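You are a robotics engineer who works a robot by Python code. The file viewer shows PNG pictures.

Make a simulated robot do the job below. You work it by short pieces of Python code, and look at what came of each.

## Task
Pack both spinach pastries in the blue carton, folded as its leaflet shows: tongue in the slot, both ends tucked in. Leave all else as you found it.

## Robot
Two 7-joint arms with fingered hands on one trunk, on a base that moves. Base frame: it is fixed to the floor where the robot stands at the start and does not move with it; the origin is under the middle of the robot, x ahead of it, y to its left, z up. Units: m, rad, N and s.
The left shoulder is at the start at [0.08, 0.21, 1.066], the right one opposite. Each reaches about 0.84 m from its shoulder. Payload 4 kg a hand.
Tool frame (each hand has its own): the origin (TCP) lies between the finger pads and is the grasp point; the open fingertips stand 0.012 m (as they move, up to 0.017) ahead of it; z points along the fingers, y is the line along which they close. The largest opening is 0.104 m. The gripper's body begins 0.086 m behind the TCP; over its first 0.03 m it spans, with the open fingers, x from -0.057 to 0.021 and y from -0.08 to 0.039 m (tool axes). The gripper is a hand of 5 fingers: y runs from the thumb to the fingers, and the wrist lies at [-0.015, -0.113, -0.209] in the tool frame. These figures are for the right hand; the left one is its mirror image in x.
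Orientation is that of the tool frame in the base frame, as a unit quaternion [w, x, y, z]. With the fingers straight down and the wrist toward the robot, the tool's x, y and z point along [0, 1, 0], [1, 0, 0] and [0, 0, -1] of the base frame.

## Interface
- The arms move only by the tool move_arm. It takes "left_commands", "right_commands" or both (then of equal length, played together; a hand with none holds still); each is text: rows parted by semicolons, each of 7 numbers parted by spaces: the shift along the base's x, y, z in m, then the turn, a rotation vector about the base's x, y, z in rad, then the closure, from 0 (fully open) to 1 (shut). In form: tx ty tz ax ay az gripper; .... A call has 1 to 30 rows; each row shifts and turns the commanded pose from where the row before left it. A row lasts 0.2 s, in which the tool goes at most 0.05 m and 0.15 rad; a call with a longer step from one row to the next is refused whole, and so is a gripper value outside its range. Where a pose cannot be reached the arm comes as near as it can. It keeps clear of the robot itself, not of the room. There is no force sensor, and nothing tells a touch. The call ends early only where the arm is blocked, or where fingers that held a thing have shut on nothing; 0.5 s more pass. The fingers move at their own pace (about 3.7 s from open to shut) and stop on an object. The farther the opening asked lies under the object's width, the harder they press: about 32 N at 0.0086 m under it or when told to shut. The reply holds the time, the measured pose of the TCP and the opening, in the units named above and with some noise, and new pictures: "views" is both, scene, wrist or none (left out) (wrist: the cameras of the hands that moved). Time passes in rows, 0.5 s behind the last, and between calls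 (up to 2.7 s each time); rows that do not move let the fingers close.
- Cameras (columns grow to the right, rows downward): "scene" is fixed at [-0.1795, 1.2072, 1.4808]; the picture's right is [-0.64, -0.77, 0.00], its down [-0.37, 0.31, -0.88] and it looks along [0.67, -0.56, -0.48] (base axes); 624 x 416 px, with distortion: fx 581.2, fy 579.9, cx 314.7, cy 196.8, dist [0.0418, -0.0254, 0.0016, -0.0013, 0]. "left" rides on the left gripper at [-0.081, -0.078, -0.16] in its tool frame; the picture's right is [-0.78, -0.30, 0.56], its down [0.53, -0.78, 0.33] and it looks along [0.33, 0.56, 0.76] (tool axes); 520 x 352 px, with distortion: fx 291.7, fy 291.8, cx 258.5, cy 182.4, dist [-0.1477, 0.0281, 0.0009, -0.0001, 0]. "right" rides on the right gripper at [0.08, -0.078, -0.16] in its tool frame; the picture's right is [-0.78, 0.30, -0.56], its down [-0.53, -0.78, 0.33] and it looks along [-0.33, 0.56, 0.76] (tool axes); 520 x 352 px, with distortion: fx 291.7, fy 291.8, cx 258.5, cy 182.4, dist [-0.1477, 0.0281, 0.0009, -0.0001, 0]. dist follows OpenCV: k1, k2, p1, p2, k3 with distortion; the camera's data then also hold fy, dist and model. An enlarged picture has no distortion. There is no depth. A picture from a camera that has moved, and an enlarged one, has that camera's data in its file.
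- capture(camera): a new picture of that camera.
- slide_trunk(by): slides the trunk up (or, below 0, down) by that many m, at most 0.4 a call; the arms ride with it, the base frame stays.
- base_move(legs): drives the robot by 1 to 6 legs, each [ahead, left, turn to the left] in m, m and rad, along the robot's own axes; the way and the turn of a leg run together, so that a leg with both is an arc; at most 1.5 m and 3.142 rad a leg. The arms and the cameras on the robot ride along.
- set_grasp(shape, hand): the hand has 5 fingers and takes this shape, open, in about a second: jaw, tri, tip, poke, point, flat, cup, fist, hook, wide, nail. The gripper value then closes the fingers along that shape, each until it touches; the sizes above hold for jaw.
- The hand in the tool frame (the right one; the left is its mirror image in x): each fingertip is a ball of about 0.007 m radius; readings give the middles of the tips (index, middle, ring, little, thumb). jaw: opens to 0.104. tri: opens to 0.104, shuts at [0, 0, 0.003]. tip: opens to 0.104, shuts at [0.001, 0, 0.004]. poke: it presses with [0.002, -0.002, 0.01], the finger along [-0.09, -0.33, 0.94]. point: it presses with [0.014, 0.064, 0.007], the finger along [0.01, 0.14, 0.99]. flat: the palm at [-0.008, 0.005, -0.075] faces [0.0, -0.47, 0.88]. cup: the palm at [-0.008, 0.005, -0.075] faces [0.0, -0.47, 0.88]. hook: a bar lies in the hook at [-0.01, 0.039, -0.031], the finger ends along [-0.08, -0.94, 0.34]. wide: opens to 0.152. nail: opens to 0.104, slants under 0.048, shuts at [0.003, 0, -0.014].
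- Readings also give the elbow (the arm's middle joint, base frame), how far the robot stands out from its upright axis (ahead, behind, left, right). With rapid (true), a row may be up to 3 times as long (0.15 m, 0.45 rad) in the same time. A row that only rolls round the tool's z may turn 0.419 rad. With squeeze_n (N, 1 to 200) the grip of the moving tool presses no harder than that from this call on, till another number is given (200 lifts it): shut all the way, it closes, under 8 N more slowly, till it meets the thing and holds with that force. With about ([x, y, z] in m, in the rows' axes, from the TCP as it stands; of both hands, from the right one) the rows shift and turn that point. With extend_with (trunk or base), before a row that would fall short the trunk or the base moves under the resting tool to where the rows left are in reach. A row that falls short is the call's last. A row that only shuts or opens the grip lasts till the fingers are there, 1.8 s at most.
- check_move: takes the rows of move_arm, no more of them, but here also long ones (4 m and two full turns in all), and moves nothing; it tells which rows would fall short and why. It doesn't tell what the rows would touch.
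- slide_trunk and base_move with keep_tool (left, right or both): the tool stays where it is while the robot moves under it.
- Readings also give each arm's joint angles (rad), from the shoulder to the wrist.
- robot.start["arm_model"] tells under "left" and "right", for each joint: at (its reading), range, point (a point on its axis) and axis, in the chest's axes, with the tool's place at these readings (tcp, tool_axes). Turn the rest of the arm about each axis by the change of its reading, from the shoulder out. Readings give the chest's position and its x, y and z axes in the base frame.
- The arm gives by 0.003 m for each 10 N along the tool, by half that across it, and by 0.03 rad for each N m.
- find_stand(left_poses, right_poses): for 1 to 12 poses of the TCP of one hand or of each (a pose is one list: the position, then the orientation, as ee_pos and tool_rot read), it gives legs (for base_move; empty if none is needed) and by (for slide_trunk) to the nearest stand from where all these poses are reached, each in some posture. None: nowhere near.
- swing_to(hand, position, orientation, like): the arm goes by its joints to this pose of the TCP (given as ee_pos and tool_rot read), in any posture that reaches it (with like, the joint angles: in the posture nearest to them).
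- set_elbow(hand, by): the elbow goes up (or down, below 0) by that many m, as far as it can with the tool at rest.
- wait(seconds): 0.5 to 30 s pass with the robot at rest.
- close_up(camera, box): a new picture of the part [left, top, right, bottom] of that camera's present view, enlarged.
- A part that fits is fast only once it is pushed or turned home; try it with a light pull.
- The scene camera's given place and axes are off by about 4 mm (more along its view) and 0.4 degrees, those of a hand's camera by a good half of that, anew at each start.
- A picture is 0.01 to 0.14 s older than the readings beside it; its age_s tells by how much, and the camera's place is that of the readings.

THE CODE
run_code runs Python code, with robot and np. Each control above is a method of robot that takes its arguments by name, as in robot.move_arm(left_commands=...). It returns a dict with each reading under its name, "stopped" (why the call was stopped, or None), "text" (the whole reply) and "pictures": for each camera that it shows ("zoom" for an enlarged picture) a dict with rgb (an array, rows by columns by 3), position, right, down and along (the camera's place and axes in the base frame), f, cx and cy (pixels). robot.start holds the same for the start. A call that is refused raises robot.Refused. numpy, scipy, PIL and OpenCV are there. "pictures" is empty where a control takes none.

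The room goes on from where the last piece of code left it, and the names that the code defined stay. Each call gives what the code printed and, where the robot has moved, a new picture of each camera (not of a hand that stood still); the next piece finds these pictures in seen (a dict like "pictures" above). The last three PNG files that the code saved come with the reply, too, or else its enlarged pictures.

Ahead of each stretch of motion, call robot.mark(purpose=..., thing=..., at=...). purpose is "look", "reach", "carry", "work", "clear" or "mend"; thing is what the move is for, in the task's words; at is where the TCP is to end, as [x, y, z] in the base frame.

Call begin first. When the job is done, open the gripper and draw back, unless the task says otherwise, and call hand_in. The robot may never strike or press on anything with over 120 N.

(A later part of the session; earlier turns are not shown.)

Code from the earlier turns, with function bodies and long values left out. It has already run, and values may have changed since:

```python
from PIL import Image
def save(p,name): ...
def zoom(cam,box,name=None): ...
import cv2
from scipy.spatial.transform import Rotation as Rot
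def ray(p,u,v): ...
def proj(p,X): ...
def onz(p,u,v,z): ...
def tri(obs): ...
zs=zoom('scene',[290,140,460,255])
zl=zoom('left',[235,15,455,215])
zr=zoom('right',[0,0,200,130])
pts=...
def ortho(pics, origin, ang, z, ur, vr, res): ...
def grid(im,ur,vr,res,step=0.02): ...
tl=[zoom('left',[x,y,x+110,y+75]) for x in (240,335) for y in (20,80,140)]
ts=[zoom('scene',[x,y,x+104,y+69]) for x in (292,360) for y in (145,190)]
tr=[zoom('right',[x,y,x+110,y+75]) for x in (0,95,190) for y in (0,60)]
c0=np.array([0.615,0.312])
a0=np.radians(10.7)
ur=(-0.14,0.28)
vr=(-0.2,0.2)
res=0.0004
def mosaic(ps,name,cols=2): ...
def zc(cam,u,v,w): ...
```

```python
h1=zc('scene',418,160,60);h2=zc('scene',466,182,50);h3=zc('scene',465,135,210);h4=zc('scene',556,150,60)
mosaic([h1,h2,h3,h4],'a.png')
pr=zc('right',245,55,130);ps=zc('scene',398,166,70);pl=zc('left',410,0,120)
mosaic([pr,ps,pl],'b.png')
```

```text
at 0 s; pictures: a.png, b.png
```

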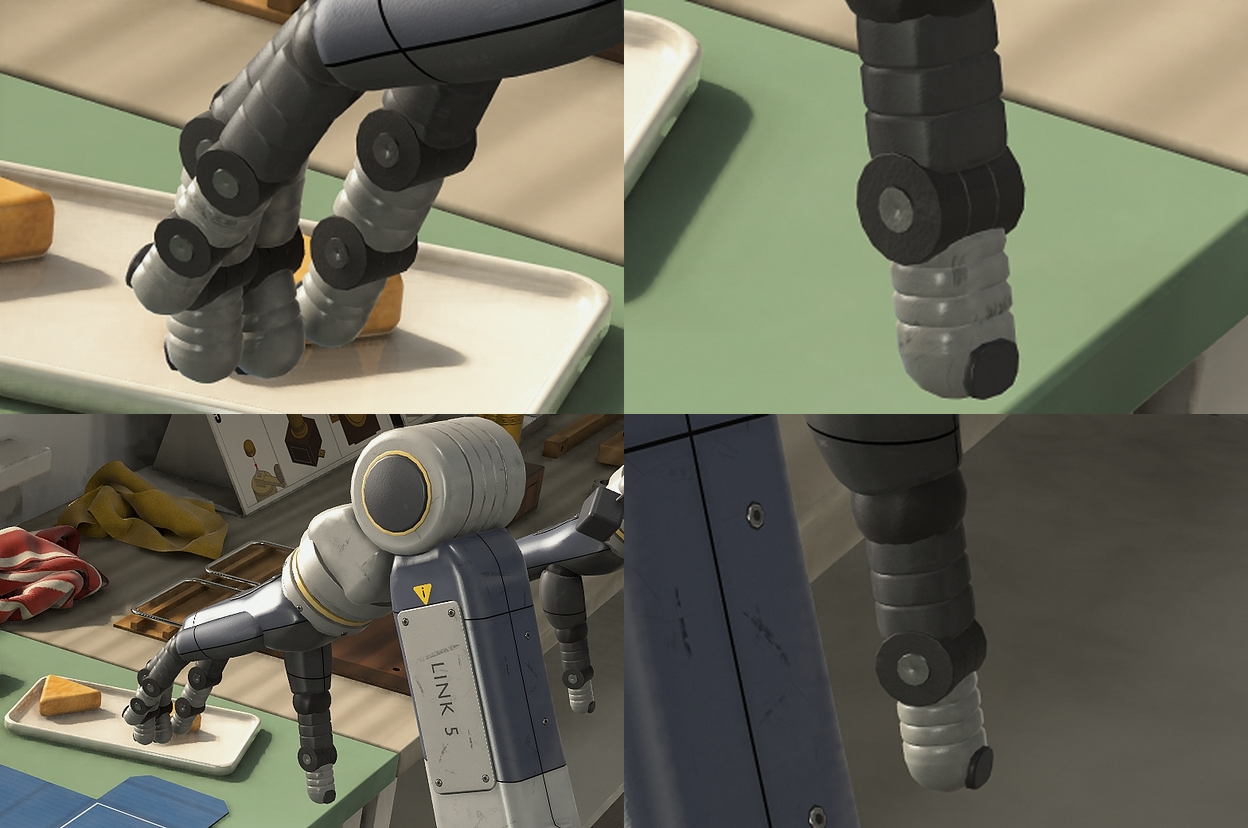

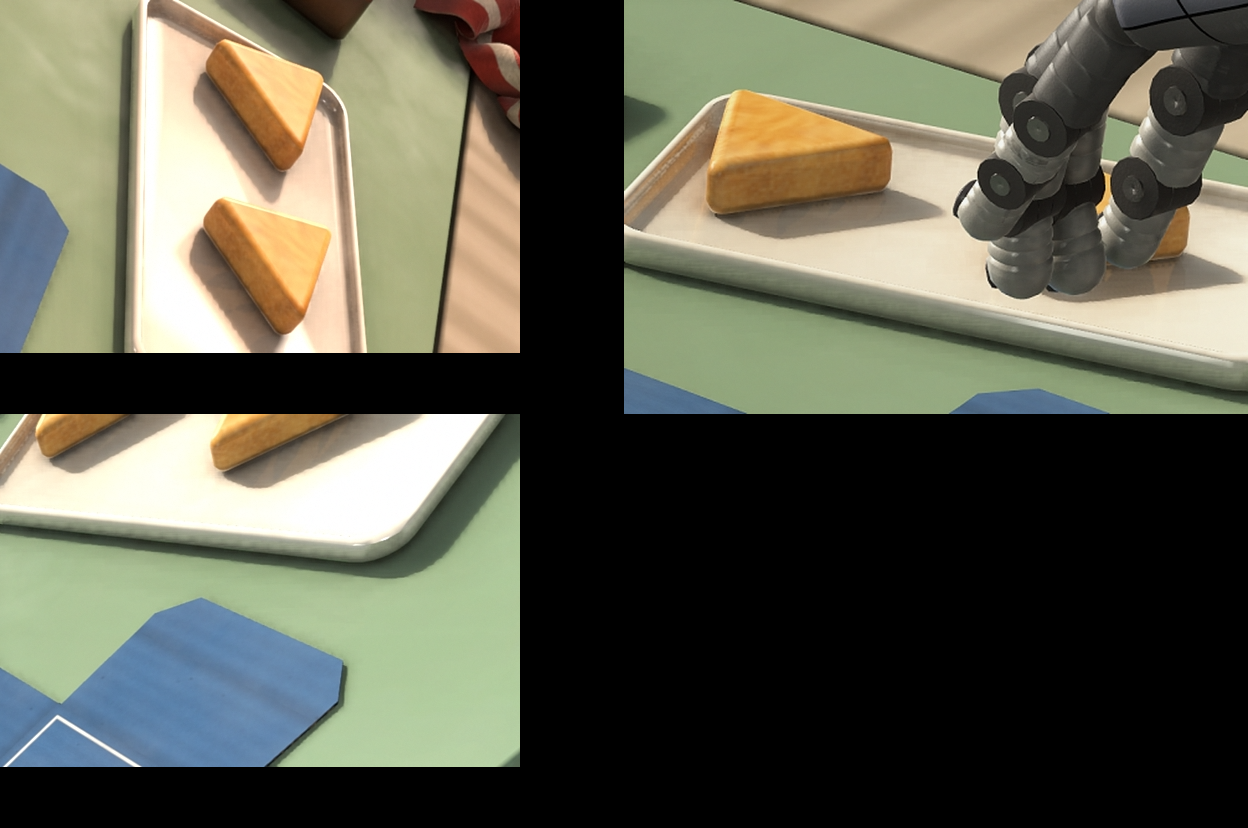

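```python
o1={'p1_L_top':[(pr,217,43),(ps,712-624,163)],'p1_far_top':[(pr,322,74),(ps,742-624,91)],'p1_R_top':[(pr,300,141),(ps,888-624,138)],
    'p1_L_bot':[(pr,207,70),(ps,716-624,212),(pl,46,457-414)],'p1_R_bot':[(pr,285,170),(ps,886-624,189)],
    'p2_L_bot':[(pr,204,226),(pl,220,469-414)],'p2_R_bot':[(pr,286,333),(ps,1183-624,256)]}
EU=lambda a:np.array([np.cos(a),np.sin(a),0]);EV=lambda a:np.array([-np.sin(a),np.cos(a),0])
RC=Rot.from_euler('z',a0).as_matrix(); OC=np.array([0.612,0.311,0.78])
toC=lambda X:(np.array(X)-OC)@RC
toW=lambda x:OC+np.array(x)@RC.T
for k,o in o1.items():
    X,e=tri(o);print(k,X,toC(X),np.round(e,4))
for z in (0.803,):
    print([toC(onz(pr,u,v,z)) for u,v in ((217,43),(322,74),(300,141),(217,201),(330,231),(303,305))])
AM=robot.start['arm_model']
def fk(side,q,full=False):
    m=AM[side];R=np.eye(3);t=np.zeros(3);P=[];A=[]
    for i in range(7):
        p=np.array(m['point'][i]);a=np.array(m['axis'][i]);a=a/np.linalg.norm(a)
        P.append(R@p+t);A.append(R@a)
        Ri=Rot.from_rotvec(a*(q[i]-m['at'][i])).as_matrix()
        t=R@(p-Ri@p)+t;R=R@Ri
    T=np.array(m['tool_axes']).T
    pos=R@np.array(m['tcp'])+t
    return (pos,R@T,np.array(P),np.array(A)) if full else (pos,R@T)
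def ik(side,pos,R,q0,it=150):
    rg=np.array(AM[side]['range']);q=np.clip(np.array(q0,float),rg[:,0],rg[:,1]);mid=rg.mean(1);half=(rg[:,1]-rg[:,0])/2
    for k in range(it):
        p,Rc,P,A=fk(side,q,True)
        e=np.r_[pos-p,0.3*Rot.from_matrix(R@Rc.T).as_rotvec()]
        J=np.r_[np.cross(A,p-P).T,0.3*A.T]
        Ji=J.T@np.linalg.inv(J@J.T+1e-4*np.eye(6))
        g=-((q-mid)/half)**5*0.15*(k<it-20)
        dq=Ji@e+(np.eye(7)-Ji@J)@g
        dq*=min(1,0.25/(np.abs(dq).max()+1e-9))
        q=np.clip(q+dq,rg[:,0],rg[:,1])
    return q,np.linalg.norm(e),np.min(np.minimum(q-rg[:,0],rg[:,1]-q)),P
RD=np.array([[0,1,0],[1,0,0],[0,0,-1.]]).T
def ori(yaw=0,pitch=0,roll=0):
    # carton frame; pitch>0: fingers point more forward; roll about the forward axis
    return Rot.from_euler('ZXY',[yaw,roll,-pitch],degrees=True).as_matrix()@RD
tests=[('right',[0.16,-0.2,0.01],ori(-30)),('right',[0.16,-0.2,0.01],ori(20)),('right',[0,0.03,0.01],ori(0)),('right',[0,0.03,0.01],ori(45)),
('right',[-0.09,0,0.01],ori(20,45)),('right',[-0.06,0,0.02],ori(0,50)),('right',[0.13,-0.08,0.01],ori(90,0)),('right',[0.13,-0.08,0.01],ori(90,35)),('right',[0.22,-0.03,0.01],ori(0,0)),('right',[0,-0.14,0.01],ori(90,30)),('right',[0,-0.05,0.14],ori(90,40)),
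('left',[0.03,0.06,0.01],ori(-90,40)),('left',[0.03,0.06,0.01],ori(-70,20)),('left',[0.0,0.14,0.01],ori(-90,0)),('left',[-0.03,0.0,0.05],ori(-60,10))]
for bu,ch in ((-0.56,1.2),(-0.56,1.35),(-0.5,1.3)):
    print(bu,ch)
    for s,p,R in tests:
        c=np.array([bu,0,ch-0.78])
        q,e,mg,P=ik(s,np.array(p)-c,R,robot.start[s+'_joint angles'])
        print(s,p,np.round(q,2),round(e,3),round(mg,2),'elb',np.round(P[3]+c,2),'wr',np.round(P[5]+c,2))
```

```text
p1_L_top [0.821  0.1721 0.7991] [ 0.1795 -0.1753  0.0191] [0.0029 0.0029]
p1_far_top [0.8559 0.1254 0.8003] [ 0.2052 -0.2277  0.0203] [0.0004 0.0004]
p1_R_top [0.7991 0.1179 0.8016] [ 0.148  -0.2245  0.0216] [0.0007 0.0007]
p1_L_bot [0.82   0.1685 0.7819] [ 0.178  -0.1787  0.0019] [0.0012 0.0032 0.0039]
p1_R_bot [0.8011 0.115  0.7828] [ 0.1495 -0.2277  0.0028] [0.0003 0.0003]
p2_L_bot [0.7186 0.1329 0.7908] [ 0.0717 -0.1948  0.0108] [0.001 0.001]
p2_R_bot [0.7111 0.0781 0.782 ] [ 0.0542 -0.2473  0.002 ] [0.0003 0.0003]
[array([ 0.1679, -0.1735,  0.023 ]), array([ 0.1999, -0.2264,  0.023 ]), array([ 0.1446, -0.2237,  0.023 ]), array([ 0.0762, -0.1942,  0.023 ]), array([ 0.1026, -0.2481,  0.023 ]), array([ 0.0507, -0.2428,  0.023 ])]
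-0.56 1.2
right [0.16, -0.2, 0.01] [-0.23  1.02  0.57  0.46 -0.88 -0.88  0.69] 0.0 0.42 elb [-0.24 -0.14  0.25] wr [ 0.05 -0.16  0.22]
right [0.16, -0.2, 0.01] [-0.05  1.04  0.6   0.42 -0.11 -0.87 -0.72] 0.0 0.39 elb [-0.23 -0.19  0.25] wr [ 0.06 -0.25  0.22]
right [0, 0.03, 0.01] [-0.85  0.59  0.49  1.18 -0.53 -1.11  0.43] 0.0 0.9 elb [-0.39 -0.09  0.16] wr [-0.11  0.02  0.22]
right [0, 0.03, 0.01] [-0.63  0.61  0.48  1.14  0.11 -1.16 -0.65] 0.0 0.85 elb [-0.36 -0.11  0.16] wr [-0.07 -0.06  0.22]
right [-0.09, 0, 0.01] [-1.01 -0.21  0.33  1.53 -1.78 -0.33  1.91] 0.0 0.86 elb [-0.53 -0.28  0.13] wr [-0.3  -0.09  0.08]
right [-0.06, 0, 0.02] [-0.82 -0.01  0.02  1.34 -1.73 -0.82  1.85] 0.0 1.04 elb [-0.5  -0.23  0.12] wr [-0.29 -0.02  0.07]
right [0.13, -0.08, 0.01] [ 0.09  1.5   0.44  0.03  0.22 -1.11 -1.78] 0.316 0.0 elb [-0.18 -0.24  0.39] wr [ 0.11 -0.28  0.41]
right [0.13, -0.08, 0.01] [ 0.36  1.49  0.52  0.03  0.68 -1.28 -2.24] 0.408 0.0 elb [-0.2  -0.31  0.38] wr [ 0.07 -0.43  0.38]
right [0.22, -0.03, 0.01] [-0.2   1.45  0.31  0.03 -0.78 -0.48  0.66] 0.157 0.0 elb [-0.2  -0.14  0.34] wr [ 0.09 -0.08  0.31]
right [0, -0.14, 0.01] [ 0.25  0.92  0.07  0.29  1.04 -1.66 -2.01] 0.0 0.25 elb [-0.26 -0.27  0.22] wr [ 0.02 -0.34  0.13]
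right [0, -0.05, 0.14] [ 0.3   0.83 -0.43  0.8   1.66 -1.56 -1.55] 0.0 0.44 elb [-0.28 -0.28  0.2 ] wr [ 0.02 -0.27  0.23]
left [0.03, 0.06, 0.01] [ 0.1   1.19 -0.19  0.03  1.52 -1.56 -2.3 ] 0.163 0.0 elb [-0.21  0.24  0.29] wr [0.08 0.26 0.21]
left [0.03, 0.06, 0.01] [ 0.37  0.72 -0.72  0.85  1.44 -1.08 -1.39] 0.0 0.82 elb [-0.31  0.29  0.19] wr [-0.02  0.23  0.17]
left [0.0, 0.14, 0.01] [ 0.47  0.97 -1.08  0.79  1.47 -1.34 -1.47] 0.0 0.67 elb [-0.27  0.33  0.24] wr [0.01 0.25 0.22]
left [-0.03, 0.0, 0.05] [ 0.47  0.66 -1.06  1.38  0.98 -0.99 -0.57] 0.0 1.02 elb [-0.33  0.3   0.18] wr [-0.09  0.14  0.24]
-0.56 1.35
right [0.16, -0.2, 0.01] [-0.07  1.12  0.27  0.03 -1.19 -0.49  1.38] 0.269 0.0 elb [-0.21 -0.19  0.44] wr [ 0.08 -0.19  0.36]
right [0.16, -0.2, 0.01] [ 0.22  1.18  0.55  0.03 -0.05 -0.24 -0.87] 0.214 0.0 elb [-0.22 -0.25  0.43] wr [ 0.05 -0.32  0.32]
right [0, 0.03, 0.01] [-0.74  0.59  0.48  0.64 -0.72 -0.64  0.72] 0.0 0.6 elb [-0.37 -0.1   0.31] wr [-0.11  0.02  0.22]
right [0, 0.03, 0.01] [-0.53  0.62  0.5   0.59  0.21 -0.68 -0.88] 0.0 0.56 elb [-0.35 -0.12  0.32] wr [-0.07 -0.06  0.22]
right [-0.09, 0, 0.01] [-0.33  0.02 -0.27  0.79 -2.74 -0.65  2.86] 0.0 0.12 elb [-0.49 -0.22  0.27] wr [-0.3  -0.09  0.08]
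right [-0.06, 0, 0.02] [-0.42  0.29 -0.82  0.5  -1.69 -1.14  2.49] 0.0 0.46 elb [-0.41 -0.2   0.28] wr [-0.29 -0.02  0.07]
right [0.13, -0.08, 0.01] [ 0.17  1.43  0.45  0.03  0.24 -0.81 -1.96] 0.374 0.0 elb [-0.19 -0.25  0.49] wr [ 0.1  -0.3   0.46]
right [0.13, -0.08, 0.01] [ 0.43  1.39  0.5   0.03  0.69 -1.14 -2.46] 0.565 0.0 elb [-0.21 -0.33  0.51] wr [ 0.05 -0.47  0.49]
right [0.22, -0.03, 0.01] [-0.27  1.36  0.02  0.03 -1.13 -0.19  1.33] 0.414 0.0 elb [-0.2  -0.13  0.49] wr [ 0.08 -0.06  0.45]
right [0, -0.14, 0.01] [ 0.48  1.16  0.51  0.03  0.49 -1.25 -2.44] 0.339 0.0 elb [-0.24 -0.33  0.43] wr [ 0.01 -0.47  0.34]
right [0, -0.05, 0.14] [ 0.16  1.03  0.5   0.03  0.8  -1.5  -2.22] 0.076 0.0 elb [-0.24 -0.24  0.4 ] wr [ 0.03 -0.3   0.27]
left [0.03, 0.06, 0.01] [-0.07  1.23 -0.38  0.03  1.79 -1.64 -2.89] 0.46 0.0 elb [-0.21  0.2   0.45] wr [0.08 0.17 0.38]
left [0.03, 0.06, 0.01] [ 0.03  0.99 -0.11  0.03  1.48 -0.98 -2.26] 0.07 0.0 elb [-0.26  0.22  0.37] wr [-0.    0.23  0.21]
left [0.0, 0.14, 0.01] [ 0.02  1.05 -0.52  0.03  1.33 -1.11 -2.16] 0.048 0.0 elb [-0.24  0.24  0.39] wr [0.02 0.24 0.25]
left [-0.03, 0.0, 0.05] [ 0.31  0.53 -0.96  0.92  1.17 -0.69 -1.04] 0.0 0.89 elb [-0.35  0.27  0.31] wr [-0.09  0.14  0.24]
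-0.5 1.3
right [0.16, -0.2, 0.01] [-0.31  0.77  0.63  0.56 -0.9  -0.73  0.76] 0.0 0.52 elb [-0.24 -0.14  0.29] wr [ 0.05 -0.16  0.22]
right [0.16, -0.2, 0.01] [-0.1   0.79  0.65  0.53  0.03 -0.75 -0.86] 0.0 0.5 elb [-0.22 -0.18  0.3 ] wr [ 0.06 -0.25  0.22]
right [0, 0.03, 0.01] [-0.86  0.36  0.34  1.12 -0.52 -0.93  0.71] 0.0 1.01 elb [-0.37 -0.14  0.23] wr [-0.11  0.02  0.22]
right [0, 0.03, 0.01] [-0.72  0.37  0.47  1.12  0.2  -0.9  -0.64] 0.0 1.08 elb [-0.36 -0.14  0.23] wr [-0.07 -0.06  0.22]
right [-0.09, 0, 0.01] [-1.3  -0.25  0.33  1.19 -2.07 -0.71  2.39] 0.0 0.57 elb [-0.45 -0.3   0.23] wr [-0.3  -0.09  0.08]
right [-0.06, 0, 0.02] [-0.86 -0.02 -0.13  0.98 -1.88 -1.07  2.23] 0.0 0.77 elb [-0.44 -0.23  0.22] wr [-0.29 -0.02  0.07]
right [0.13, -0.08, 0.01] [ 0.06  1.24  0.44  0.03  0.25 -1.04 -1.89] 0.268 0.0 elb [-0.14 -0.23  0.42] wr [ 0.16 -0.27  0.37]
right [0.13, -0.08, 0.01] [ 0.38  1.31  0.5   0.03  0.67 -1.24 -2.39] 0.407 0.0 elb [-0.15 -0.31  0.43] wr [ 0.12 -0.43  0.38]
right [0.22, -0.03, 0.01] [-0.25  1.23  0.26  0.03 -0.92 -0.36  0.86] 0.11 0.0 elb [-0.17 -0.13  0.38] wr [ 0.11 -0.06  0.28]
right [0, -0.14, 0.01] [ 0.27  0.82  0.43  0.1   0.66 -1.56 -2.29] 0.0 0.06 elb [-0.22 -0.26  0.3 ] wr [ 0.02 -0.34  0.13]
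right [0, -0.05, 0.14] [ 0.32  0.57 -0.38  0.86  1.54 -1.57 -1.74] 0.0 0.44 elb [-0.28 -0.26  0.26] wr [ 0.02 -0.27  0.23]
left [0.03, 0.06, 0.01] [ 0.08  1.05 -0.25  0.03  1.6  -1.53 -2.54] 0.214 0.0 elb [-0.17  0.23  0.35] wr [0.1  0.25 0.23]
left [0.03, 0.06, 0.01] [ 0.4   0.52 -0.71  0.79  1.45 -1.   -1.64] 0.0 0.76 elb [-0.3   0.27  0.25] wr [-0.02  0.23  0.17]
left [0.0, 0.14, 0.01] [ 0.55  0.72 -1.09  0.83  1.33 -1.22 -1.59] 0.0 0.78 elb [-0.27  0.32  0.29] wr [0.01 0.25 0.22]
left [-0.03, 0.0, 0.05] [ 0.6   0.33 -1.09  1.36  0.86 -0.87 -0.82] 0.0 1.14 elb [-0.36  0.27  0.23] wr [-0.09  0.14  0.24]
at 0 s; pictures: none, as the robot has not moved
```

```python
for bu,ch in ((-0.45,1.15),(-0.45,1.25)):
    print(bu,ch)
    for s,p,R in tests:
        c=np.array([bu,0,ch-0.78])
        q,e,mg,P=ik(s,np.array(p)-c,R,robot.start[s+'_joint angles'])
        print(s,p,np.round(q,2),round(e,3),round(mg,2),'elb',np.round(P[3]+c,2),'wr',np.round(P[5]+c,2))
S0=robot.start['pictures']
print('leaflet',[toC(onz(S0['scene'],u,v,0.777)) for u,v in ((306,218),(167,310))])
print(toC(tri([(S0['scene'],254,97),(S0['left'],112,12)])[0]))
print('table',[toC(onz(S0['scene'],u,v,0.777)) for u,v in ((250,380),(497,178))])
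import inspect
print([m for m in dir(robot) if not m.startswith('_')])
```

```text
-0.45 1.15
right [0.16, -0.2, 0.01] [-0.63  0.73  0.86  1.29 -0.75 -1.17  0.33] 0.0 0.84 elb [-0.23 -0.09  0.14] wr [ 0.05 -0.16  0.22]
right [0.16, -0.2, 0.01] [-0.32  0.69  0.69  1.28 -0.01 -1.32 -0.71] 0.0 0.69 elb [-0.21 -0.14  0.13] wr [ 0.06 -0.25  0.22]
right [0, 0.03, 0.01] [-0.98  0.34  0.33  1.66 -0.48 -1.44  0.57] 0.0 0.56 elb [-0.33 -0.14  0.08] wr [-0.11  0.02  0.22]
right [0, 0.03, 0.01] [-0.75  0.32  0.36  1.68  0.13 -1.39 -0.39] 0.0 0.62 elb [-0.32 -0.15  0.08] wr [-0.07 -0.06  0.22]
right [-0.09, 0, 0.01] [-0.92 -0.49 -0.06  1.87 -1.62 -0.62  1.7 ] 0.0 0.66 elb [-0.47 -0.34  0.11] wr [-0.3  -0.09  0.08]
right [-0.06, 0, 0.02] [-0.82 -0.25 -0.28  1.69 -1.64 -1.1   1.68] 0.0 0.88 elb [-0.43 -0.28  0.08] wr [-0.29 -0.02  0.07]
right [0.13, -0.08, 0.01] [ 0.04  0.9  -0.2   0.79  0.79 -1.6  -1.43] 0.0 0.41 elb [-0.15 -0.22  0.17] wr [ 0.15 -0.19  0.22]
right [0.13, -0.08, 0.01] [ 0.16  0.93 -0.02  0.38  1.24 -1.63 -1.87] 0.0 0.34 elb [-0.15 -0.25  0.17] wr [ 0.15 -0.29  0.12]
right [0.22, -0.03, 0.01] [-0.58  0.91  0.58  0.86 -0.55 -1.03  0.17] 0.0 0.82 elb [-0.19 -0.08  0.17] wr [ 0.11 -0.04  0.22]
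right [0, -0.14, 0.01] [ 0.91  0.61 -1.    1.2   1.67 -1.57 -1.58] 0.0 0.43 elb [-0.29 -0.35  0.12] wr [ 0.02 -0.34  0.13]
right [0, -0.05, 0.14] [ 0.69  0.6  -0.79  1.48  1.74 -1.5  -1.22] 0.0 0.51 elb [-0.26 -0.32  0.11] wr [ 0.02 -0.27  0.23]
left [0.03, 0.06, 0.01] [ 0.63  0.59 -0.86  1.02  1.79 -1.47 -1.67] 0.0 0.54 elb [-0.25  0.31  0.11] wr [0.04 0.28 0.1 ]
left [0.03, 0.06, 0.01] [ 0.84  0.48 -1.08  1.51  1.27 -1.18 -1.07] 0.0 0.83 elb [-0.3   0.32  0.1 ] wr [-0.02  0.23  0.17]
left [0.0, 0.14, 0.01] [ 0.91  0.94 -1.43  1.47  1.51 -1.32 -1.13] 0.0 0.68 elb [-0.24  0.41  0.19] wr [0.01 0.25 0.22]
left [-0.03, 0.0, 0.05] [ 0.77  0.46 -1.28  1.89  0.77 -1.21 -0.36] 0.0 0.68 elb [-0.29  0.31  0.1 ] wr [-0.09  0.14  0.24]
-0.45 1.25
right [0.16, -0.2, 0.01] [-0.53  0.59  0.74  1.06 -0.7  -0.95  0.54] 0.0 1.02 elb [-0.24 -0.12  0.21] wr [ 0.05 -0.16  0.22]
right [0.16, -0.2, 0.01] [-0.28  0.59  0.69  1.05  0.07 -1.03 -0.78] 0.0 0.97 elb [-0.23 -0.16  0.21] wr [ 0.06 -0.25  0.22]
right [0, 0.03, 0.01] [-0.88  0.22  0.2   1.44 -0.47 -1.16  0.75] 0.0 0.84 elb [-0.34 -0.17  0.17] wr [-0.11  0.02  0.22]
right [0, 0.03, 0.01] [-0.78  0.21  0.38  1.46  0.18 -1.07 -0.45] 0.0 0.94 elb [-0.34 -0.17  0.17] wr [-0.07 -0.06  0.22]
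right [-0.09, 0, 0.01] [-1.15 -0.4   0.06  1.48 -1.87 -0.77  2.14] 0.0 0.72 elb [-0.43 -0.33  0.2 ] wr [-0.3  -0.09  0.08]
right [-0.06, 0, 0.02] [-0.89 -0.17 -0.23  1.29 -1.76 -1.16  2.03] 0.0 0.85 elb [-0.41 -0.27  0.18] wr [-0.29 -0.02  0.07]
right [0.13, -0.08, 0.01] [-0.09  0.89  0.22  0.46  0.48 -1.4  -1.72] 0.0 0.43 elb [-0.15 -0.19  0.27] wr [ 0.15 -0.19  0.22]
right [0.13, -0.08, 0.01] [ 0.28  1.16  0.5   0.03  0.68 -1.38 -2.29] 0.21 0.0 elb [-0.11 -0.28  0.33] wr [ 0.16 -0.37  0.24]
right [0.22, -0.03, 0.01] [-0.49  0.86  0.53  0.56 -0.59 -0.74  0.31] 0.0 0.53 elb [-0.19 -0.1   0.26] wr [ 0.11 -0.04  0.22]
right [0, -0.14, 0.01] [ 0.6   0.49 -0.52  0.86  1.37 -1.64 -1.9 ] 0.0 0.37 elb [-0.27 -0.29  0.2 ] wr [ 0.02 -0.34  0.13]
right [0, -0.05, 0.14] [ 0.53  0.43 -0.56  1.26  1.56 -1.59 -1.51] 0.0 0.42 elb [-0.28 -0.28  0.19] wr [ 0.02 -0.27  0.23]
left [0.03, 0.06, 0.01] [ 0.38  0.59 -0.58  0.57  1.7  -1.51 -2.03] 0.0 0.5 elb [-0.23  0.28  0.21] wr [0.04 0.28 0.1 ]
left [0.03, 0.06, 0.01] [ 0.75  0.37 -0.99  1.23  1.29 -1.08 -1.39] 0.0 0.93 elb [-0.31  0.29  0.19] wr [-0.02  0.23  0.17]
left [0.0, 0.14, 0.01] [ 0.86  0.68 -1.34  1.25  1.3  -1.29 -1.37] 0.0 0.72 elb [-0.27  0.36  0.24] wr [0.01 0.25 0.22]
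left [-0.03, 0.0, 0.05] [ 0.76  0.11 -1.1   1.67  0.66 -1.1  -0.79] 0.0 0.9 elb [-0.37  0.24  0.17] wr [-0.09  0.14  0.24]
leaflet [array([ 0.1531,  0.1368, -0.003 ]), array([ 0.1367,  0.5517, -0.003 ])]
[0.2995 0.1433 0.2592]
table [array([-0.103 ,  0.5749, -0.003 ]), array([-0.1034, -0.3456, -0.003 ])]
['Refused', 'start']
at 0 s; pictures: none, as the robot has not moved
```

```python
print([onz(S0['scene'],590,390,z) for z in (0,0.2,0.3)], [onz(S0['right'],60,342,z) for z in (0,0.2,0.3)])
cal0={'left':tl,'right':tr,'scene':ts}
robot.mark(purpose='reach',thing='spinach pastries and blue carton',at=[0.576,0.351,0.934])
r=robot.base_move(legs=[[0.194,0.188,0.187]]); print(r['text'])
if not r['stopped']:
    r=robot.slide_trunk(by=0.13,keep_tool='both'); print(r['text'])
last=r
```

```text
[array([ 0.3057, -0.3656,  0.    ]), array([ 0.2402, -0.1532,  0.2   ]), array([ 0.2074, -0.047 ,  0.3   ])] [array([0.2252, 0.093 , 0.    ]), array([0.2471, 0.103 , 0.2   ]), array([0.2581, 0.1079, 0.3   ])]
clock: 2.3
left_ee_pos: [0.504, 0.6806, 0.9821]
left_tool_rot: [0.0, 0.638, 0.77, -0.003]
left_grip_width: 0.1036
left_shape: jaw
left_fingertips: [[-0.006, 0.0582, 0.003], [0.0111, 0.0585, 0.0037], [0.0276, 0.0589, 0.0], [0.043, 0.0575, -0.0196], [0.0004, -0.059, 0.0016]]
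left_joint angles: [1.197, 1.141, -0.504, 1.869, 1.082, -2.014, 0.103]
left_elbow: [0.2558, 0.6912, 0.9244]
right_ee_pos: [0.5778, 0.3514, 0.9335]
right_tool_rot: [0.0, 0.638, 0.77, -0.002]
right_grip_width: 0.1038
right_shape: jaw
right_fingertips: [[0.0063, 0.0575, 0.0032], [-0.0113, 0.0589, 0.004], [-0.0283, 0.0587, 0.0], [-0.0427, 0.0569, -0.0183], [0.0, -0.0584, 0.0023]]
right_joint angles: [-1.079, 0.946, 0.293, 1.749, -0.798, -2.012, 0.25]
right_elbow: [0.3579, 0.2378, 0.8733]
trunk travel left (down, up): [-0.441, 0.399]
robot x, y, heading: [0.1721, 0.2066, 0.184]
stands out: [0.5, 0.27, 0.53, 0.298]
chest position: [0.1762, 0.211, 1.0659]
chest axes: [[0.9825, 0.186, -0.0024], [-0.186, 0.9825, -0.0024], [0.0019, 0.0028, 1.0]]
clock: 4.7
left_ee_pos: [0.5038, 0.6803, 0.982]
left_tool_rot: [0.0, 0.638, 0.77, -0.001]
left_grip_width: 0.1036
left_shape: jaw
left_fingertips: [[-0.006, 0.0582, 0.003], [0.0111, 0.0585, 0.0037], [0.0276, 0.0589, 0.0], [0.043, 0.0575, -0.0196], [0.0004, -0.059, 0.0016]]
left_joint angles: [1.342, 0.712, -0.719, 1.967, 0.822, -1.775, -0.131]
left_elbow: [0.2095, 0.6106, 0.9576]
right_ee_pos: [0.5783, 0.3522, 0.9322]
right_tool_rot: [0.0, 0.638, 0.77, -0.001]
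right_grip_width: 0.1038
right_shape: jaw
right_fingertips: [[0.0063, 0.0575, 0.0032], [-0.0113, 0.0589, 0.004], [-0.0283, 0.0587, 0.0], [-0.0427, 0.0569, -0.0183], [0.0, -0.0584, 0.0023]]
right_joint angles: [-1.15, 0.569, 0.389, 1.766, -0.644, -1.726, 0.473]
right_elbow: [0.3186, 0.1601, 0.9313]
trunk travel left (down, up): [-0.571, 0.269]
robot x, y, heading: [0.1722, 0.2066, 0.184]
stands out: [0.5, 0.27, 0.468, 0.297]
chest position: [0.1766, 0.2091, 1.1956]
chest axes: [[0.9826, 0.1859, -0.0017], [-0.1859, 0.9826, -0.0015], [0.0014, 0.0018, 1.0]]
at 5 s; pictures: scene, right, left
```

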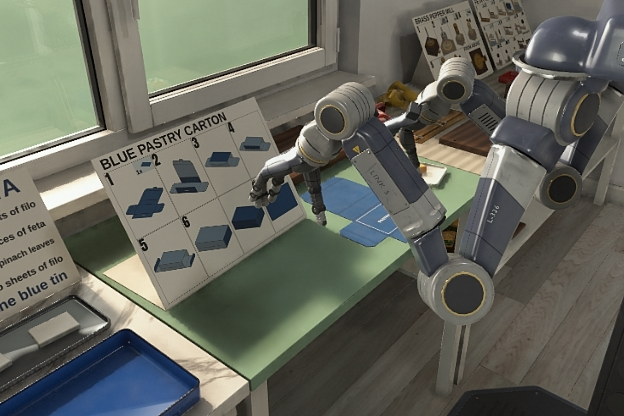

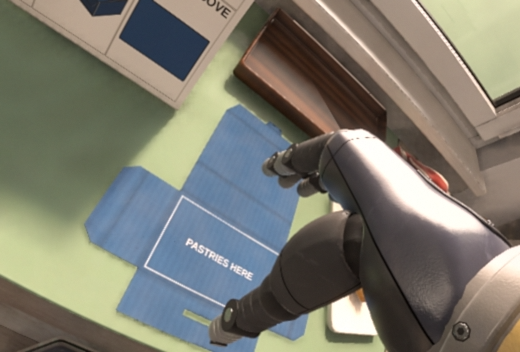

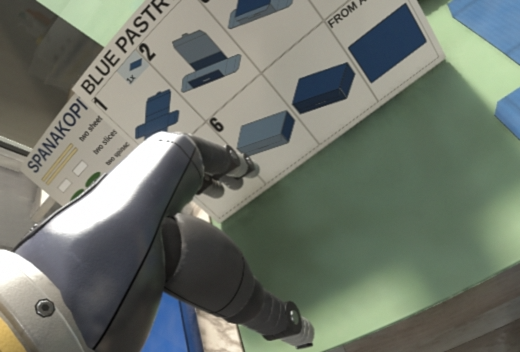

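```python
from scipy.ndimage import map_coordinates
from scipy.optimize import least_squares
def sample(pics,X):
    X=np.atleast_2d(X);out=np.full((len(X),3),np.nan)
    for p in pics:
        uv=proj(p,X);h,w=p['rgb'].shape[:2]
        m=(uv[:,0]>1)&(uv[:,0]<w-2)&(uv[:,1]>1)&(uv[:,1]<h-2)
        for c in range(3): out[m,c]=map_coordinates(p['rgb'][...,c].astype(float),[uv[m,1],uv[m,0]],order=1)
    return out
def whitepts(pics,c,ang,z,half=0.009):
    # points on the four white lines, as rays in the camera's own axes
    res=[];eu,ev=EU(ang),EV(ang);C=np.array([c[0],c[1],z]);s=np.arange(-half,half,0.0001)
    for k,(n,t,d,L) in enumerate(((eu,ev,0.045,0.06),(-eu,ev,0.045,0.06),(ev,eu,0.0755,0.03),(-ev,eu,0.0755,0.03))):
        for a in np.linspace(-L,L,7):
            X=C+t*a+n*(d+s[:,None]);col=sample(pics,X)
            if np.isnan(col).any(): continue
            g=col[:,0];bg=np.median(g);i=g.argmax()
            blue=np.mean((col[:,2]-col[:,0])>25)
            if g[i]-bg<45 or blue<0.8: continue
            w=np.clip(g-bg-0.4*(g[i]-bg),0,None)*(np.abs(s-s[i])<0.002)
            P=C+t*a+n*(d+(w@s)/w.sum());p=pics[0]
            v=P-p['position'];B=np.array([p['right'],p['down'],p['along']]);v=B@v
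            res.append((k,v/np.linalg.norm(v)))
    return res
def campose(p):
    B=np.array([p['right'],p['down'],p['along']]).T
    U,_,Vt=np.linalg.svd(B);return np.array(p['position']),U@Vt
OBS=[]
for cam,t in cal0.items():
    w=whitepts(t,c0,a0,0.78);print(cam,len(w));OBS.append((cam,campose(t[0]),w))
t2=[zc('right',185,225,120),zc('right',185,285,120),zc('right',245,245,120)]
w=whitepts(t2,c0,a0,0.78);print(len(w));OBS.append(('right',campose(t2[0]),w))
Image.fromarray(grid(ortho([seen['right']]+t2,c0,a0,0.78,ur,vr,0.0005),ur,vr,0.0005)).save('a.png')
ft=[zc('left',295,325,80),zc('left',230,170,80),zc('right',232,322,80),zc('right',295,170,80)]
ims=[]
for p,s in zip(ft,('left','left','right','right')):
    im=p['rgb'].copy();q=last[s+'_tool_rot'];R=Rot.from_quat(np.r_[q[1:],q[0]]).as_matrix()
    X=np.array(last[s+'_ee_pos'])+np.array(last[s+'_fingertips'])@R.T
    for x,uv in zip(X,proj(p,X)):
        cv2.circle(im,(int(uv[0]),int(uv[1])),int(p['f']*0.007/((x-p['position'])@p['along'])),(255,0,0),1)
    ims.append(im)
    o,B=campose(p);print(s,R.T@(o-last[s+'_ee_pos']),(R.T@B).T)
mosaic(ims,'b.png')
```

```text
left 28
right 23
scene 28
19
left [-0.082  -0.0785 -0.1596] [[-0.7757 -0.297   0.5569]
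 [ 0.5356 -0.7765  0.3319]
 [ 0.3338  0.5557  0.7614]]
left [-0.082  -0.0785 -0.1596] [[-0.7757 -0.297   0.5569]
 [ 0.5356 -0.7765  0.3319]
 [ 0.3338  0.5557  0.7614]]
right [ 0.0793 -0.0777 -0.1605] [[-0.7751  0.297  -0.5577]
 [-0.5358 -0.7768  0.331 ]
 [-0.335   0.5553  0.7612]]
right [ 0.0793 -0.0777 -0.1605] [[-0.7751  0.297  -0.5577]
 [-0.5358 -0.7768  0.331 ]
 [-0.335   0.5553  0.7612]]
at 5 s; pictures: a.png, b.png
```

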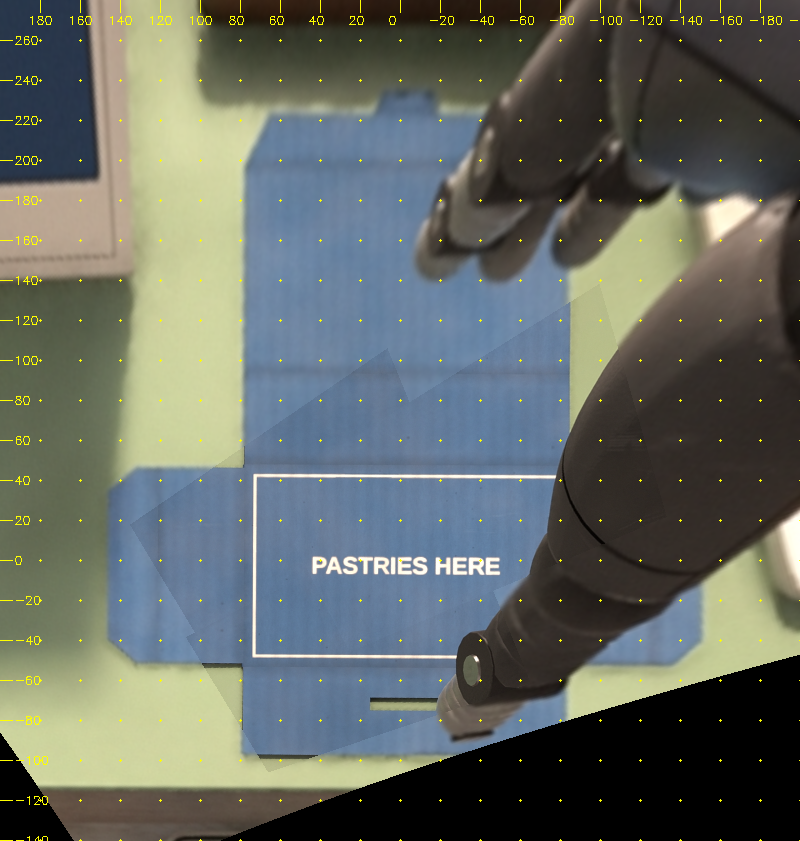

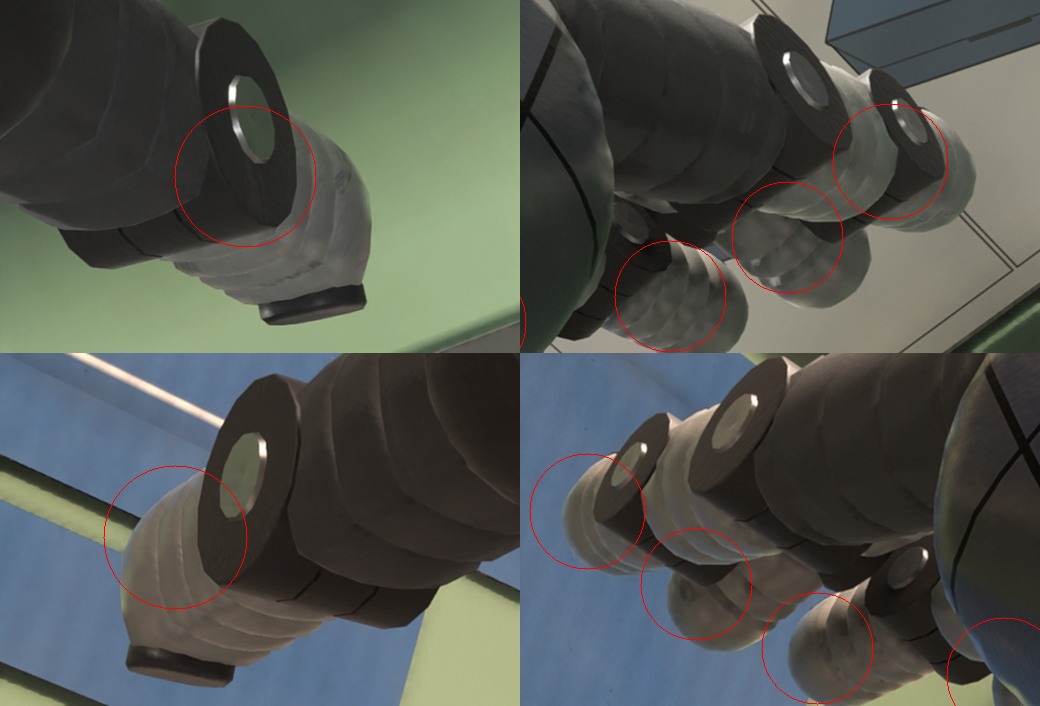

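```python
def camvec(p,u,v):
    o,d=ray(p,u,v);return campose(p)[1].T@d
def orth(B):
    U,_,Vt=np.linalg.svd(B);return U@Vt
NOM={'left':(np.array([-0.0808,-0.078,-0.16]),orth(np.array([[-0.7754,-0.297,0.5573],[0.5357,-0.7766,0.3315],[0.3344,0.5555,0.7613]]).T)),
     'right':(np.array([0.0803,-0.078,-0.16]),orth(np.array([[-0.7754,0.297,-0.5573],[-0.5357,-0.7766,0.3315],[-0.3344,0.5555,0.7613]]).T))}
FT={'left':[(last['left_fingertips'][4],camvec(ft[0],302,222))]+[(last['left_fingertips'][i],camvec(ft[1],u-520,v)) for i,(u,v) in enumerate(((920,172),(816,253),(693,310)))],
    'right':[(last['right_fingertips'][4],camvec(ft[2],194,577-353))]+[(last['right_fingertips'][i],camvec(ft[3],u-520,v-353)) for i,(u,v) in enumerate(((619,519),(725,595),(844,655)))]}
CAMS=['left','right','scene']
def bundle(extra=None):
    n=len(OBS)
    def f(x):
        cx,cy,z,an,hu,hv=x[:6];E={c:x[6+6*i:12+6*i] for i,c in enumerate(CAMS)};r=[]
        for c in CAMS:
            sp,sr=(0.005,0.007) if c=='scene' else (0.0025,0.004)
            r+=list(E[c][:3]/sp/np.array([1,1,1.5]))+list(E[c][3:]/sr)
        for j,(c,(o,B),w) in enumerate(OBS):
            e=x[24+6*j:30+6*j];r+=list(e[:3]/0.0006)+list(e[3:]/0.0012)
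            o2=o+B@(E[c][:3]+e[:3]);B2=B@Rot.from_rotvec(E[c][3:]+e[3:]).as_matrix()
            for k,v in w:
                d=B2@v;P=o2+d*(z-o2[2])/d[2]-np.array([cx,cy,z])
                nn,dd=((EU(an),hu),(-EU(an),hu),(EV(an),hv),(-EV(an),hv))[k]
                r.append((P@nn-dd)/0.0002)
        for c in FT:
            o,B=NOM[c];o2=o+B@E[c][:3];B2=B@Rot.from_rotvec(E[c][3:]).as_matrix()
            for X,v in FT[c]: r+=list(np.cross(B2@v,np.array(X)-o2)/0.0006)
        if extra: r+=extra(x)
        return np.array(r)
    s=least_squares(f,np.r_[0.612,0.311,0.78,a0,0.045,0.0755,np.zeros(18+6*n)],x_scale=0.001)
    sd=np.sqrt(np.diag(np.linalg.inv(s.jac.T@s.jac)))
    print('cost',s.cost,len(s.fun));print(s.x[:6],sd[:6]);print(s.x[6:24].reshape(3,6));print(sd[6:24].reshape(3,6))
    return s.x
X0=bundle();ERR={c:X0[6+6*i:12+6*i] for i,c in enumerate(CAMS)}
def fix(p,cam):
    p=dict(p);o,B=p.get('raw') or campose(p);p['raw']=(o,B);e=ERR[cam]
    p['position']=o+B@e[:3];B2=B@Rot.from_rotvec(e[3:]).as_matrix()
    p['right'],p['down'],p['along']=B2.T;p['cam']=cam;return p
OC=X0[:3].copy();a0=X0[3];RC=Rot.from_euler('z',a0).as_matrix()
ur2=(-0.04,0.25);vr2=(-0.33,-0.12)
mosaic([grid(ortho([fix(S0[c],c),fix(p,c)],OC,a0,OC[2]+0.019,ur2,vr2,0.0004),ur2,vr2,0.0004) for c,p in (('right',pr),('scene',ps))],'a.png')
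for k,o in o1.items():
    X,e=tri([(fix(p,'right' if p is pr else 'scene' if p is ps else 'left'),u,v) for p,u,v in o]);print(k,toC(X),np.round(e,4))
```

```text
cost 7.035227373136731 164
[0.6127 0.3119 0.7811 0.184  0.0443 0.0746] [0.001  0.0006 0.0013 0.0019 0.0002 0.0002]
[[-0.0022 -0.0011  0.0053  0.0031 -0.0013  0.0033]
 [-0.0012 -0.0005  0.0043  0.0016 -0.0024 -0.0011]
 [ 0.0014 -0.002   0.0059 -0.0026  0.0035  0.001 ]]
[[0.0006 0.0007 0.0009 0.0026 0.0024 0.0019]
 [0.0005 0.0005 0.0009 0.0019 0.0021 0.0018]
 [0.0028 0.0023 0.0039 0.0019 0.0023 0.0018]]
p1_L_top [ 0.1702 -0.173   0.02  ] [0.0018 0.0018]
p1_far_top [ 0.1947 -0.2238  0.0216] [0.0007 0.0007]
p1_R_top [ 0.1384 -0.2209  0.023 ] [0.0005 0.0005]
p1_L_bot [ 0.1701 -0.175   0.0042] [0.0004 0.0003 0.0006]
p1_R_bot [ 0.1399 -0.224   0.0044] [0.0011 0.0011]
p2_L_bot [ 0.0783 -0.1958  0.0037] [0.0003 0.0003]
p2_R_bot [ 0.0459 -0.2434  0.0041] [0.0015 0.0015]
at 5 s; pictures: a.png
```

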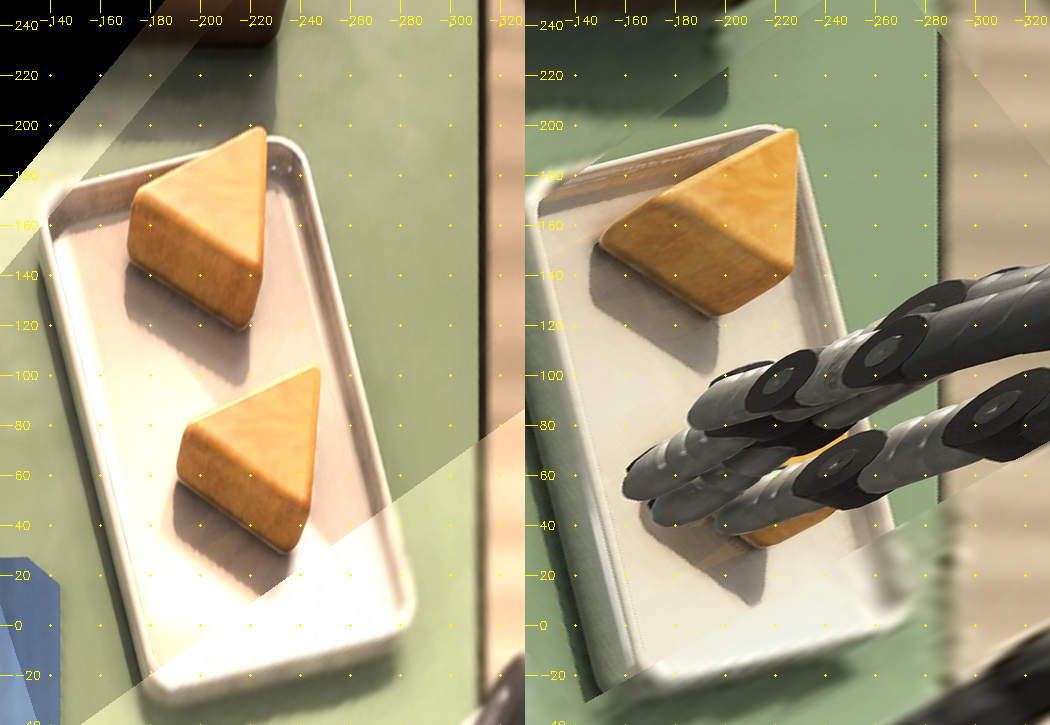

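```python
from scipy.spatial.transform import Slerp
from scipy.interpolate import PchipInterpolator
def meas(r,s):
    q=r[s+'_tool_rot'];return toC(r[s+'_ee_pos']),RC.T@Rot.from_quat(np.r_[q[1:],q[0]]).as_matrix()
CMD={s:[*meas(last,s),0.0] for s in ('left','right')}
def tips(s,r=None):
    r=r or last;p,R=meas(r,s);return p+np.array(r[s+'_fingertips'])@R.T
def ang(Ra,Rb): return np.linalg.norm(Rot.from_matrix(Rb@Ra.T).as_rotvec())
def path(s,wps,step=0.04,astep=0.13,smooth=True):
    # wps: (pos,R,grip[,rows]) in the carton frame; None keeps the former value
    P=[CMD[s][0]];Rs=[CMD[s][1]];G=[CMD[s][2]];T=[0]
    for w in wps:
        p=P[-1] if w[0] is None else np.array(w[0],float);R=Rs[-1] if w[1] is None else w[1];g=G[-1] if w[2] is None else w[2]
        n=max(1,int(np.ceil(np.linalg.norm(p-P[-1])/step)),int(np.ceil(ang(Rs[-1],R)/astep)),w[3] if len(w)>3 else 1)
        P.append(p);Rs.append(R);G.append(g);T.append(T[-1]+n)
    t=np.arange(1,T[-1]+1);P=np.array(P)
    pp=PchipInterpolator(T,P)(t) if smooth and len(T)>2 else np.stack([np.interp(t,T,P[:,i]) for i in range(3)],1)
    rr=Slerp(T,Rot.from_matrix(Rs))(t).as_matrix();gg=np.interp(t,T,G)
    return [(pp[i],rr[i],float(gg[i])) for i in range(len(t))]
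def rows(s,seq,start=None):
    p,R=(start or CMD[s])[:2];out=[]
    for q,Q,g in seq:
        d=RC@(q-p);a=RC@Rot.from_matrix(Q@R.T).as_rotvec()
        assert np.linalg.norm(d)<=0.05 and np.linalg.norm(a)<=0.15,(d,a)
        out.append(' '.join('%.6f'%x for x in (*d,*a,min(1,max(0,g)))));p,R=q,Q
    return ';'.join(out)
def status(r=None,sides=('left','right')):
    r=r or last
    print('t',r['clock'],'stopped',r['stopped'])
    for s in sides:
        p,R=meas(r,s)
        print(s,'pos',np.round(p*1000,1),'err',np.round((p-CMD[s][0])*1000,1),'rot',np.round(Rot.from_matrix(R@CMD[s][1].T).as_rotvec(),3),'w',r[s+'_grip_width'],'q',r[s+'_joint angles'])
        print('  tool tips',np.round(np.array(r[s+'_fingertips'])*1000,1).tolist());print('  tips',np.round(tips(s,r)*1000,1).tolist())
LOG=[]
def run(L=None,R=None,quiet=False,**kw):
    global last
    seqs={k:list(v) for k,v in (('left',L),('right',R)) if v}
    n=max(len(v) for v in seqs.values())
    for v in seqs.values(): v+=[v[-1]]*(n-len(v))
    for s,v in seqs.items(): rows(s,v)
    for i in range(0,n,30):
        r=robot.move_arm(**{s+'_commands':rows(s,v[i:i+30]) for s,v in seqs.items()},**kw);last=r
        for s,v in seqs.items(): CMD[s]=list(v[i:i+30][-1])
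        LOG.append(({k:v for k,v in r.items() if k!='pictures'},{s:list(CMD[s]) for s in CMD}))
        if r['stopped']:
            print(r['text'])
            for s in seqs: CMD[s][0],CMD[s][1]=meas(r,s)
            break
    if not quiet: status(r,list(seqs))
    return r
def check(L=None,R=None):
    r=robot.check_move(**{s+'_commands':rows(s,v[:30]) for s,v in (('left',L),('right',R)) if v});print(r['text'])
def shape(s,name):
    global last
    last=robot.set_grasp(shape=name,hand=s);CMD[s][2]=0.0;status(last,[s])
def look(cam,X,size):
    # enlarged, corrected picture around carton-frame point X, 'size' m wide
    p=fix(robot.capture(camera=cam)['pictures'][cam],cam);W=toW(X);uv=proj(p,W)[0]
    w=p['f']*size/((W-p['position'])@p['along'])
    return fix(zc(cam,uv[0],uv[1],int(min(w,p['rgb'].shape[1]))),cam)
def mm(*a): return np.array(a,float)/1000
tg=mm(166,-198,75)
sq=path('right',[(tg,ori(87),0.36)]);check(R=sq)
robot.mark(purpose='reach',thing='first spinach pastry',at=toW(mm(166,-198,16)).tolist())
shape('right','tri')
r=run(R=sq)
```

```text
every row is in reach
right fingertips at the last pose, as now bent (base frame): [[0.798, 0.203, 0.856], [0.815, 0.206, 0.855], [0.831, 0.208, 0.859], [0.847, 0.208, 0.878], [0.819, 0.087, 0.857]]
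t 5.6 stopped None
right pos [-26.5  45.8 151.5] err [-0.  -0.1  0.4] rot [0. 0. 0.] w 0.102 q [-1.15, 0.571, 0.389, 1.768, -0.644, -1.728, 0.473]
  tool tips [[8.8, 58.0, 2.4], [-9.5, 58.5, 4.0], [-24.6, -7.7, -51.1], [-35.6, -9.4, -55.8], [0.0, -58.4, 2.3]]
  tips [[31.5, 54.8, 149.0], [32.1, 36.5, 147.5], [-34.0, 21.3, 202.7], [-35.7, 10.3, 207.4], [-84.9, 45.6, 149.3]]
t 9.1 stopped None
right pos [ 168.3 -198.    76.5] err [ 2.3 -0.   1.5] rot [-0.006 -0.001  0.002] w 0.0671 q [0.026, 1.077, 0.428, 0.583, 0.26, -1.726, -1.707]
  tool tips [[8.2, 39.7, 4.3], [-9.4, 39.5, 4.6], [-25.1, -7.3, -54.6], [-35.8, -7.5, -61.6], [0.4, -41.4, 3.3]]
  tips [[162.1, -158.0, 72.0], [179.7, -159.1, 71.7], [192.9, -206.2, 131.2], [203.6, -206.9, 138.2], [165.8, -239.4, 73.5]]
at 9 s; pictures: scene, right
```

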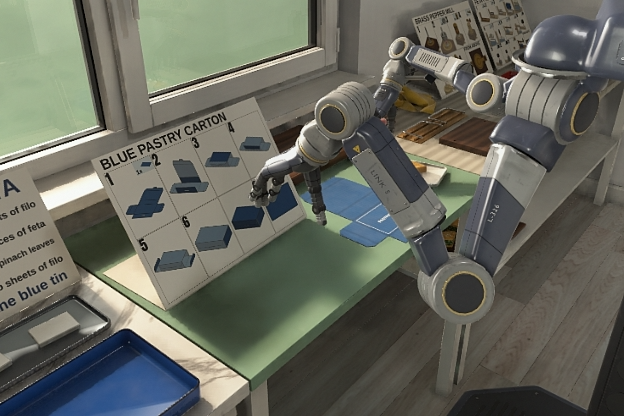

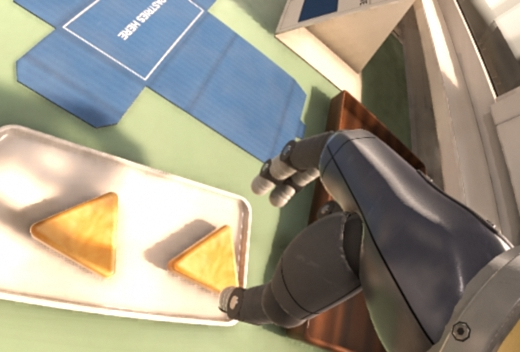

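```python
t3=[zc('right',120,35,110),zc('right',170,45,110)]
w=whitepts(t3,OC,a0,0.78);print(len(w));OBS.append(('right',campose(t3[0]),w))
X1=bundle()
cp=robot.capture(camera='right');print(cp.keys(),cp['text'])
pp=[fix(seen['right'],'right'),fix(zc('right',205,255,150),'right'),fix(zc('right',80,235,150),'right')]
mosaic([grid(ortho(pp,OC,a0,OC[2]+z,ur2,vr2,0.0004),ur2,vr2,0.0004) for z in (0.022,0.01)],'a.png')
Image.fromarray(grid(ortho([fix(p,'right') for p in [seen['right']]+t3],OC,a0,OC[2],ur,vr,0.0005),ur,vr,0.0005)).save('b.png')
```

```text
18
cost 8.661948770214767 188
[0.6125 0.3123 0.7817 0.184  0.0443 0.0745] [0.0005 0.0004 0.0008 0.0017 0.0001 0.0001]
[[-0.002  -0.001   0.0052  0.0034 -0.0025  0.0031]
 [-0.0014 -0.0002  0.0038  0.0033 -0.0022 -0.0012]
 [ 0.0021 -0.0025  0.0057 -0.0028  0.0029  0.0013]]
[[0.0006 0.0007 0.0009 0.0024 0.0022 0.0018]
 [0.0005 0.0005 0.0007 0.0015 0.0016 0.0016]
 [0.0026 0.0022 0.0029 0.0019 0.0022 0.0017]]
dict_keys(['stopped', 'text', 'taken', 'pictures']) taken
at 9 s; pictures: a.png, b.png
```

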